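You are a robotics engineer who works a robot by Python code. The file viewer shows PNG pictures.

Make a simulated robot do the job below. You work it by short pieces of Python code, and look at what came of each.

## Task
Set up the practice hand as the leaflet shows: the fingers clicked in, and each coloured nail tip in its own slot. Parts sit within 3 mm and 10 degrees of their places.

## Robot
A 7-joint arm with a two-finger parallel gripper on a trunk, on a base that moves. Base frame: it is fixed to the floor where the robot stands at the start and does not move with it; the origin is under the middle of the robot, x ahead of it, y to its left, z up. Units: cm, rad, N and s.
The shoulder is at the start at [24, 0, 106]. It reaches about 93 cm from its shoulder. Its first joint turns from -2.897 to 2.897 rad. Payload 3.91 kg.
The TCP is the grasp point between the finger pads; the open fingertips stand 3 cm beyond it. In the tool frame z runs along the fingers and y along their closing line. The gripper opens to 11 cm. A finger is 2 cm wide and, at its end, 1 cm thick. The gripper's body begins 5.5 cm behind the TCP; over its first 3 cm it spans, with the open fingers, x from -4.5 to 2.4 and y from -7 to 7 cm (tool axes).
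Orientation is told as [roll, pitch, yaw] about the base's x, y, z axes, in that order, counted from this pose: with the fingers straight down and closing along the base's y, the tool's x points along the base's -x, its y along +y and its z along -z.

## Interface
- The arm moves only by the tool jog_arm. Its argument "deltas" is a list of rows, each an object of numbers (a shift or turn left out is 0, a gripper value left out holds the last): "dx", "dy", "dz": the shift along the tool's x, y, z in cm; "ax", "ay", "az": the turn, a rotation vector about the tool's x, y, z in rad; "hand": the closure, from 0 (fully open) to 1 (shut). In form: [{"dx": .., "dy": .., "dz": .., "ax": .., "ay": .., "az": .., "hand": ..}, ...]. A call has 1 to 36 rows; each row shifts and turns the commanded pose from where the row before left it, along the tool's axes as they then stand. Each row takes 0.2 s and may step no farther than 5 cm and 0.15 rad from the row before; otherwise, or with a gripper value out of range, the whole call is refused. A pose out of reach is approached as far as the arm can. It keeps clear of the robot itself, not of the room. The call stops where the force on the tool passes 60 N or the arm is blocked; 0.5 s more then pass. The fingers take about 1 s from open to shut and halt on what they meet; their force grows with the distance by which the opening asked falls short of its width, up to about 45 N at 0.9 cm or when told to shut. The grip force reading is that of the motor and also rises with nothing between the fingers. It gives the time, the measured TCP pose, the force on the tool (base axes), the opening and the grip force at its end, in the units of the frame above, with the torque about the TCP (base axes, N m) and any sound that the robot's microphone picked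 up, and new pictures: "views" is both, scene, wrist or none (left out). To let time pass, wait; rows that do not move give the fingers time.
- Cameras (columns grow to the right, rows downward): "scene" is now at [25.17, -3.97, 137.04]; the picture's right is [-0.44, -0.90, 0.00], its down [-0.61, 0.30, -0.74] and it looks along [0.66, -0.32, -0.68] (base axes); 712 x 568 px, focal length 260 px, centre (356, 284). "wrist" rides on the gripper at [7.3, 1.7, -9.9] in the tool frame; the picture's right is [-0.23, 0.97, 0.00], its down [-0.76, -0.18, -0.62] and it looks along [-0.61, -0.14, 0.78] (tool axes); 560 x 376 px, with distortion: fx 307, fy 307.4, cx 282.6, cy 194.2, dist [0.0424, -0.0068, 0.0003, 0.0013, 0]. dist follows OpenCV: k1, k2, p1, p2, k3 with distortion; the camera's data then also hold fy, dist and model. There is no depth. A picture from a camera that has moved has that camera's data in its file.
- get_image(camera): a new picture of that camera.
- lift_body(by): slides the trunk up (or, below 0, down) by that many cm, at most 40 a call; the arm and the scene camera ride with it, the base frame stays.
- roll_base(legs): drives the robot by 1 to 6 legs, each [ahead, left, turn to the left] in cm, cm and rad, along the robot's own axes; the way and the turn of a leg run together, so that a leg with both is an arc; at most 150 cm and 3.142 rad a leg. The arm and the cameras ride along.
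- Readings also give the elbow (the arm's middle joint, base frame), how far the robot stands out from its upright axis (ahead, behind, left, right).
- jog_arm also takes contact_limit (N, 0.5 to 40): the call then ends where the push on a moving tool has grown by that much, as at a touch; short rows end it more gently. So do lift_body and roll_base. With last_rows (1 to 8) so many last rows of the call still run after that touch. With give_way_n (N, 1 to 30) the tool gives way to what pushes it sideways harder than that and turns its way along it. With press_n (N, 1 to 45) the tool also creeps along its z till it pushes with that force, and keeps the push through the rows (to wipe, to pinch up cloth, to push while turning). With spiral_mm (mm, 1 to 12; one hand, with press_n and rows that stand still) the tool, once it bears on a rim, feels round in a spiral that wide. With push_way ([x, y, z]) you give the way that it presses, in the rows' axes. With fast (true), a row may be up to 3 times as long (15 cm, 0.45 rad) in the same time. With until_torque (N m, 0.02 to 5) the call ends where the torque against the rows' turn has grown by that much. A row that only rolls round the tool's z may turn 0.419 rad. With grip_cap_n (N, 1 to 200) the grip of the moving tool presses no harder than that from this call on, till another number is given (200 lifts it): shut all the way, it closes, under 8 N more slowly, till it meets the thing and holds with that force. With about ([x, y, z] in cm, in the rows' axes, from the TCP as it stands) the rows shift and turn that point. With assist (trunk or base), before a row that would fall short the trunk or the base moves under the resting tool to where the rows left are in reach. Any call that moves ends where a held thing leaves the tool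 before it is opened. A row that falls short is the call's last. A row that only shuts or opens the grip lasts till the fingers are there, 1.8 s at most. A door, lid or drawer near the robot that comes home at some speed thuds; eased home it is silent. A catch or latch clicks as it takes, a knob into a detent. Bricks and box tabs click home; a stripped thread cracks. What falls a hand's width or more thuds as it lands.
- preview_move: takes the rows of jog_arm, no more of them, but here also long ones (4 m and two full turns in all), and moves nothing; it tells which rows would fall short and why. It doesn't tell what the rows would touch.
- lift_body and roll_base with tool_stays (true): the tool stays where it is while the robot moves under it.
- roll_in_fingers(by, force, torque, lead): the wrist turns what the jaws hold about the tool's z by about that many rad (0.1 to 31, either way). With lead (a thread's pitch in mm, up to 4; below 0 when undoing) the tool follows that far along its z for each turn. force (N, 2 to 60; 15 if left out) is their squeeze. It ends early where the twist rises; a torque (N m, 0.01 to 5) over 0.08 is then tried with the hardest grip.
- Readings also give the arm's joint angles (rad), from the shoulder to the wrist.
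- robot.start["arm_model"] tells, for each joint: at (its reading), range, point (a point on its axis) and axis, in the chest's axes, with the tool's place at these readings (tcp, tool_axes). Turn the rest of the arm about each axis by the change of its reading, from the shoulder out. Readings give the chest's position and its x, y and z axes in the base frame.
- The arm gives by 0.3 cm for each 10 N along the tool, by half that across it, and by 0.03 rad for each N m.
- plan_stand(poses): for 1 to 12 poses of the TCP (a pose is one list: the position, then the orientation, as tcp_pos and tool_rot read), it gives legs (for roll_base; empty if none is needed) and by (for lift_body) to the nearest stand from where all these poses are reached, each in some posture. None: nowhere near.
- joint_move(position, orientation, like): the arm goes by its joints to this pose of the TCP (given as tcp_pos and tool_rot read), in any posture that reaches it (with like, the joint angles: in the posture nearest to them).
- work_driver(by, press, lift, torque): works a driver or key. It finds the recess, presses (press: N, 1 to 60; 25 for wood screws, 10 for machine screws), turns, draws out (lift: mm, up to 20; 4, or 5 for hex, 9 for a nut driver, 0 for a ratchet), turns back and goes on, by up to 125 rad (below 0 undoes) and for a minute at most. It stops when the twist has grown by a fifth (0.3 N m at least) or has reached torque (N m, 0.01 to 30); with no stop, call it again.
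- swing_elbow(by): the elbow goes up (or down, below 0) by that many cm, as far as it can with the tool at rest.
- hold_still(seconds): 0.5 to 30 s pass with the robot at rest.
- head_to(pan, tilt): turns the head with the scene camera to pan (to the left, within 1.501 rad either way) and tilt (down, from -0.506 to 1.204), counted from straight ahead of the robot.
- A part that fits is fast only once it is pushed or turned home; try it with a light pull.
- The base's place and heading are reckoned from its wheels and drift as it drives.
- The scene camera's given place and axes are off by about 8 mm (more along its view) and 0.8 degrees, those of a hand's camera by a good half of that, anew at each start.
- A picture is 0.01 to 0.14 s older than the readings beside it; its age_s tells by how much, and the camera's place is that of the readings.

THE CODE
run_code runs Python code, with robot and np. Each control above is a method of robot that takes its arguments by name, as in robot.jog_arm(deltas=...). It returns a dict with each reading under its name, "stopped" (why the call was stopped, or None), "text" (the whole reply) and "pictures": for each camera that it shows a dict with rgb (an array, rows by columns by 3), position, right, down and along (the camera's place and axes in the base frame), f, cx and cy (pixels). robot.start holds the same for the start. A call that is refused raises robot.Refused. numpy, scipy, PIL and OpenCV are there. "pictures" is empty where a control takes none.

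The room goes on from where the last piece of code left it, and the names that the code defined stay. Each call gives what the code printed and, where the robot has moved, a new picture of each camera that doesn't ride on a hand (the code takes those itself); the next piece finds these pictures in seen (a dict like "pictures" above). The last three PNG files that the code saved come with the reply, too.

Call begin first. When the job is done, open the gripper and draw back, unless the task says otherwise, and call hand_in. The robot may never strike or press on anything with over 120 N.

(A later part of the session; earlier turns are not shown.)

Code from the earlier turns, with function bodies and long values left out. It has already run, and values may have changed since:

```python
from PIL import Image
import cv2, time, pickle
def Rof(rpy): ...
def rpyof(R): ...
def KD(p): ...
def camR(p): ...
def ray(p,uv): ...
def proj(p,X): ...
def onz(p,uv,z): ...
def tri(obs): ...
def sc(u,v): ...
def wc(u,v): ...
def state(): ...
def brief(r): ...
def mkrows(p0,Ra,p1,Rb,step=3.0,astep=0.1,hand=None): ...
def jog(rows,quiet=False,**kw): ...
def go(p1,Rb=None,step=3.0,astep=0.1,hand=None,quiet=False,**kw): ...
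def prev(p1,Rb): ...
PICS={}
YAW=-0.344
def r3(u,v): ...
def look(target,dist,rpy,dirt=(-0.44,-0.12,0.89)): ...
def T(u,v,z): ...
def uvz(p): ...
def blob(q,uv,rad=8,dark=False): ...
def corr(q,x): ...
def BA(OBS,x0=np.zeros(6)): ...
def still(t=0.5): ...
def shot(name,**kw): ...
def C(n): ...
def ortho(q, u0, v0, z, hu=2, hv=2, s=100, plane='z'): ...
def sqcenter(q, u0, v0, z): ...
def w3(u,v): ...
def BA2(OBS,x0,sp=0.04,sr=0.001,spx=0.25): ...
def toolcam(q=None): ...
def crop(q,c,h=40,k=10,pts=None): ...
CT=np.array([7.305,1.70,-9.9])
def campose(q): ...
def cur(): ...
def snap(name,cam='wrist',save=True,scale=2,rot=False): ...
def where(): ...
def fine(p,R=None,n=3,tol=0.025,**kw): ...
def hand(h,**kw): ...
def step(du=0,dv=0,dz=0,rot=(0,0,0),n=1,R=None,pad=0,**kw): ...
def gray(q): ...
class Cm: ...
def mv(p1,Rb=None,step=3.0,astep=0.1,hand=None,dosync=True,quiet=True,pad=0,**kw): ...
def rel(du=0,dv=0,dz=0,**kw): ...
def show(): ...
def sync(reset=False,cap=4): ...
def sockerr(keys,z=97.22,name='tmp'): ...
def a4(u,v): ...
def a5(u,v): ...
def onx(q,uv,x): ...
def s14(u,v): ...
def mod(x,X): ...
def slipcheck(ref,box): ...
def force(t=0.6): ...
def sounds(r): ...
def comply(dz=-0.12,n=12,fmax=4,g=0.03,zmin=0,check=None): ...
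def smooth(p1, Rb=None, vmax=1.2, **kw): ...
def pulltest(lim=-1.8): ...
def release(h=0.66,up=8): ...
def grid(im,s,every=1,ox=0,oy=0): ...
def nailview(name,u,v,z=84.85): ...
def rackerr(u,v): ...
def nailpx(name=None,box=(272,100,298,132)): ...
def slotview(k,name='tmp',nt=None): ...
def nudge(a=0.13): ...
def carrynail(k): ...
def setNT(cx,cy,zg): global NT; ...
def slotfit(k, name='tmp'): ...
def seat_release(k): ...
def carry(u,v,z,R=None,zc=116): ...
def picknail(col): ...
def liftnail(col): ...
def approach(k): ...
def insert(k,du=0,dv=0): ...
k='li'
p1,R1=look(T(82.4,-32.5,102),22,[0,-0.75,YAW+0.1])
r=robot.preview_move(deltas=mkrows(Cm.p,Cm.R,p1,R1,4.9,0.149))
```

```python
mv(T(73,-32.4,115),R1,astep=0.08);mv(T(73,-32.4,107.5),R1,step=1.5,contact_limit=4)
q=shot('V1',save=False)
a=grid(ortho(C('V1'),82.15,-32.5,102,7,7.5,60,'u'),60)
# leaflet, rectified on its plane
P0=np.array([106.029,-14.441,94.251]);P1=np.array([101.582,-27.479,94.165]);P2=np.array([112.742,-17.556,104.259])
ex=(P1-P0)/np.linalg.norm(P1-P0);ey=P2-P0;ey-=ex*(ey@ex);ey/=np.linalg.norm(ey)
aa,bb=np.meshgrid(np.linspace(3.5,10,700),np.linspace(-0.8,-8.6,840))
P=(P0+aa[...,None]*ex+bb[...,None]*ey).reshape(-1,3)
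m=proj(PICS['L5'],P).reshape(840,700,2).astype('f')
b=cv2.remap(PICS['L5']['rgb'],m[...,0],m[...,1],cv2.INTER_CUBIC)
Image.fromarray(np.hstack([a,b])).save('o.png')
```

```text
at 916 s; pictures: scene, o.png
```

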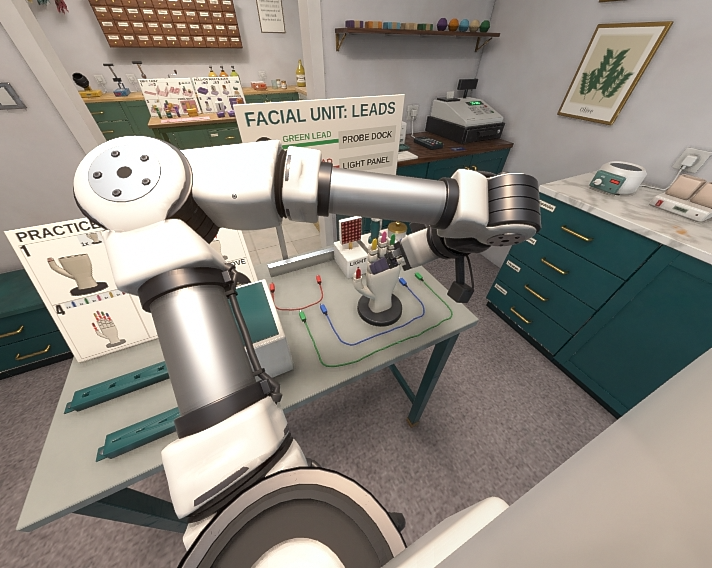

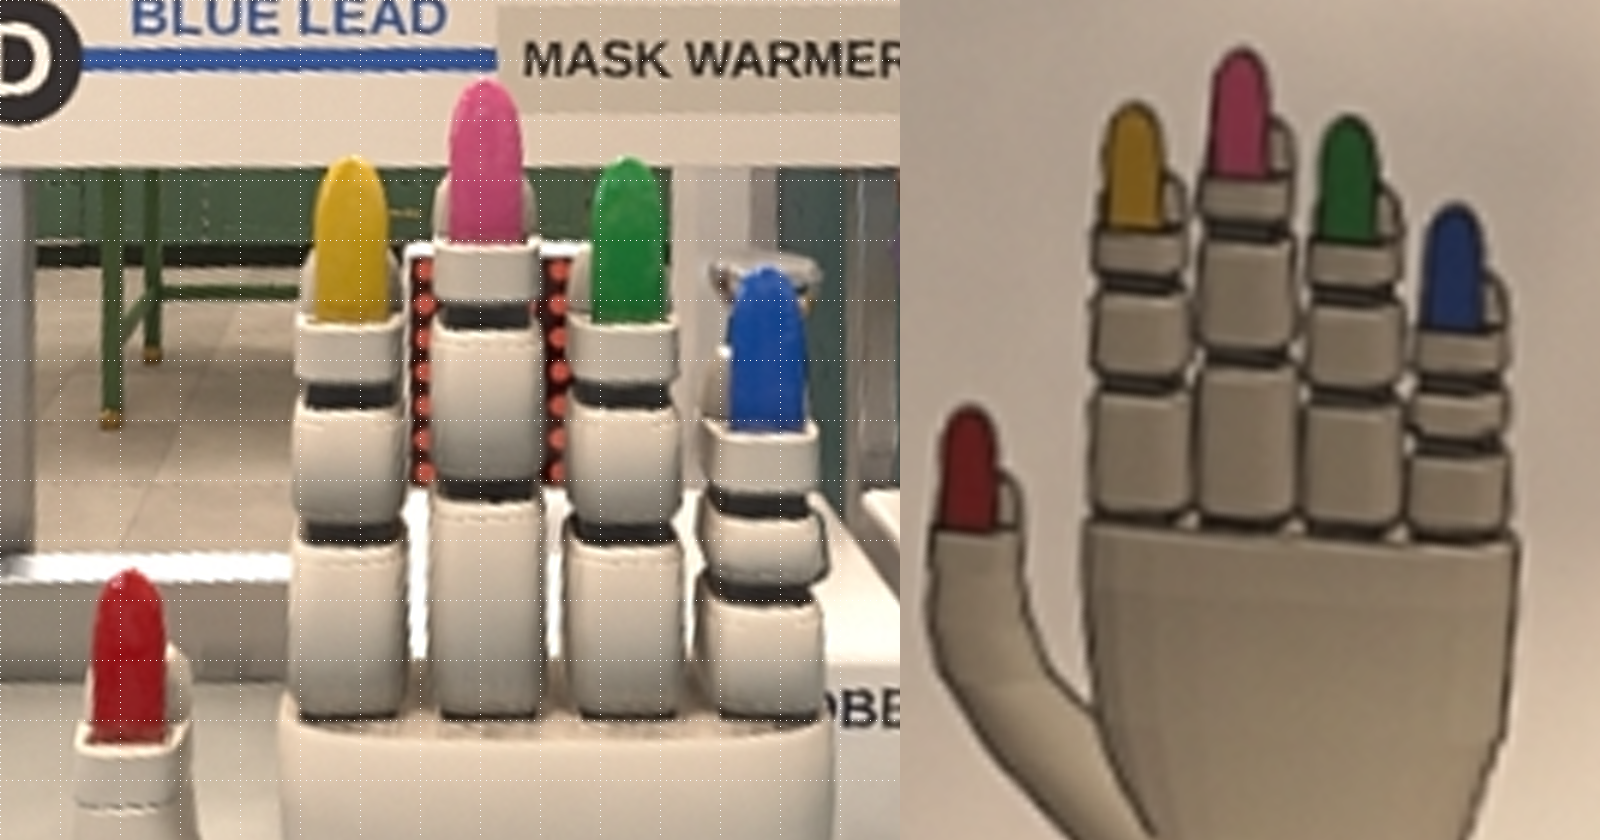

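```python
mv(T(70,-30,118),R1,step=2)
mv(T(62,-15,120),Rof([0,0,YAW]),astep=0.08)
still(2);show()
s=snap('END','scene',save=False)
Image.fromarray(crop(s,proj(s,T(84,-32,95))[0],75,7)).save('o.png')
```

```text
cmd [ 61.971 -14.978 119.961] meas [ 61.879 -14.914 119.848] mrad [   -1.647    -0.609 -1578.036] F [-0.024  0.066  0.13 ] T [-0.026  0.012 -0.02 ] open 10.97 0.0
at 923 s; pictures: scene, o.png
```

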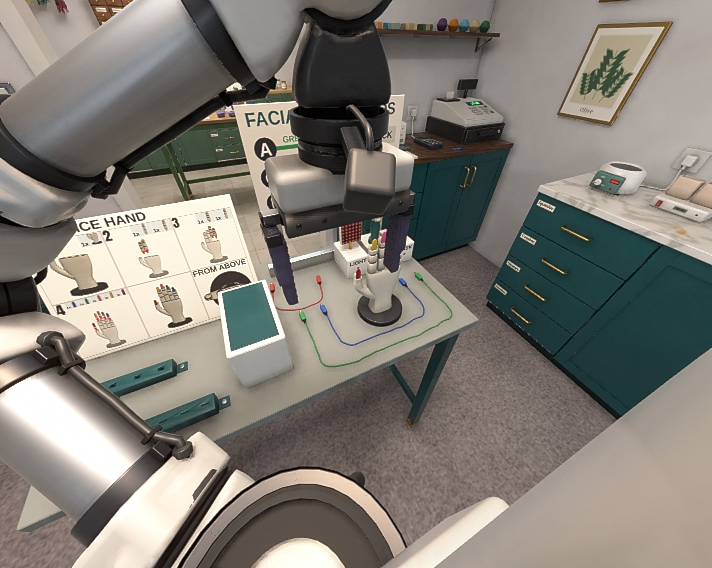

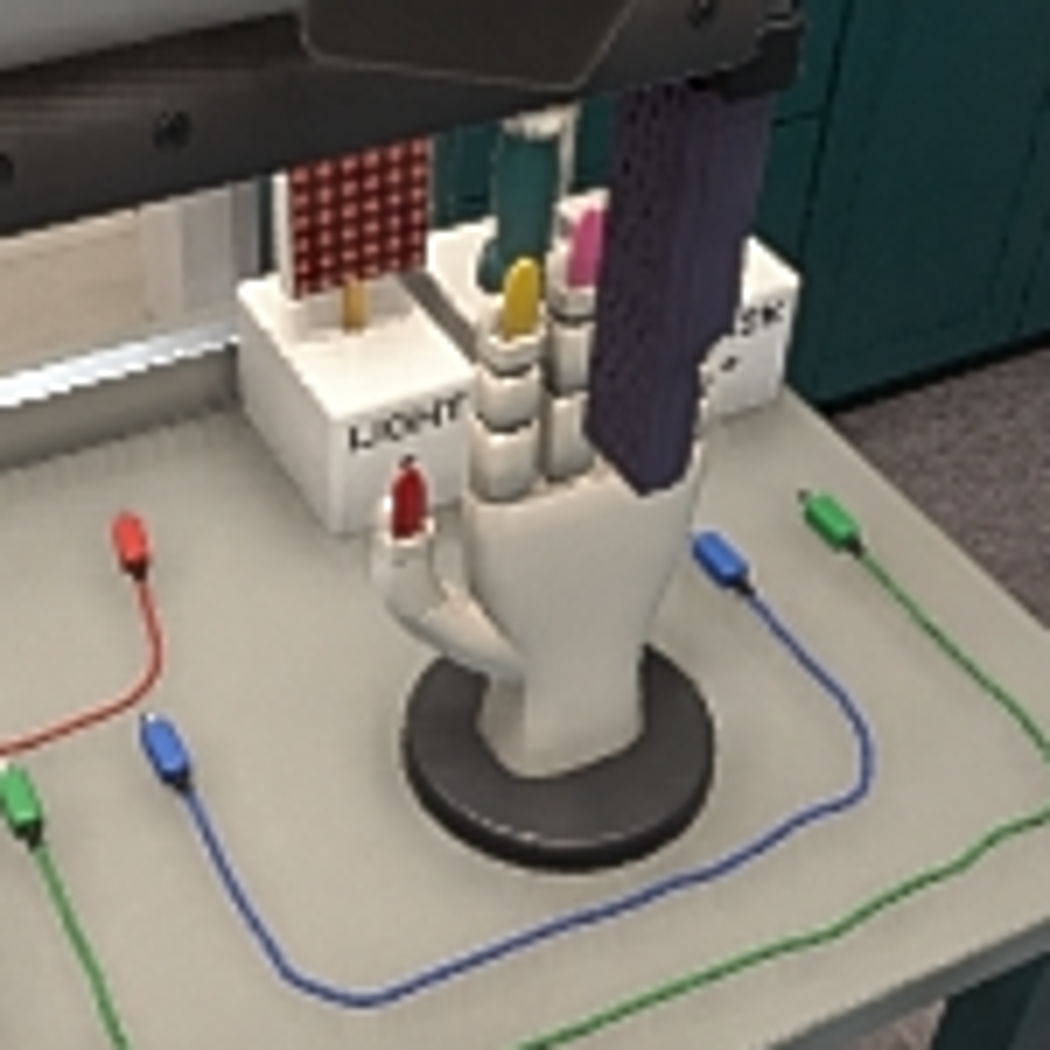

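```python
mv(T(64,4,118));still(2)
s=snap('END','scene',save=False)
Image.fromarray(crop(s,proj(s,T(84,-32,95))[0],65,7)).save('o.png')
```

```text
at 928 s; pictures: scene, o.png
```

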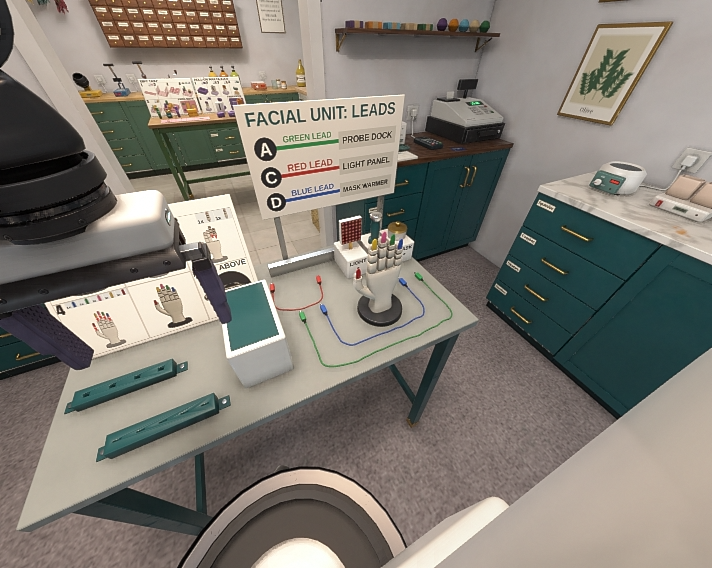

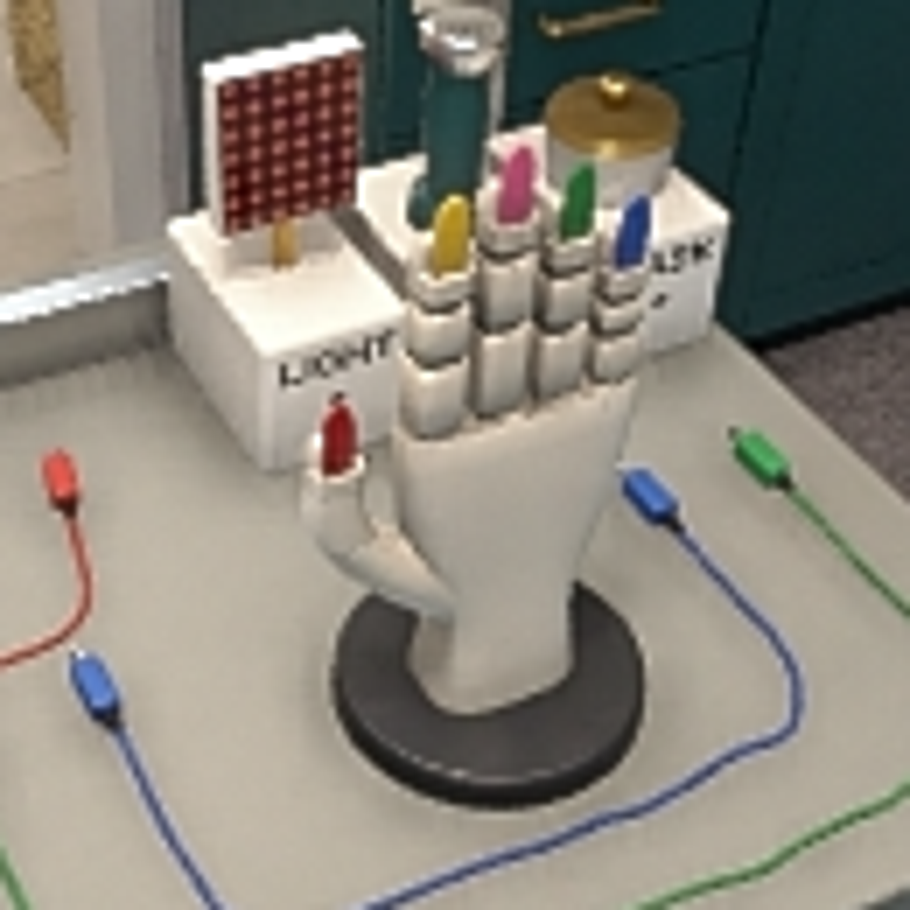

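Request:
hand_in()

```text
Handed in.
```

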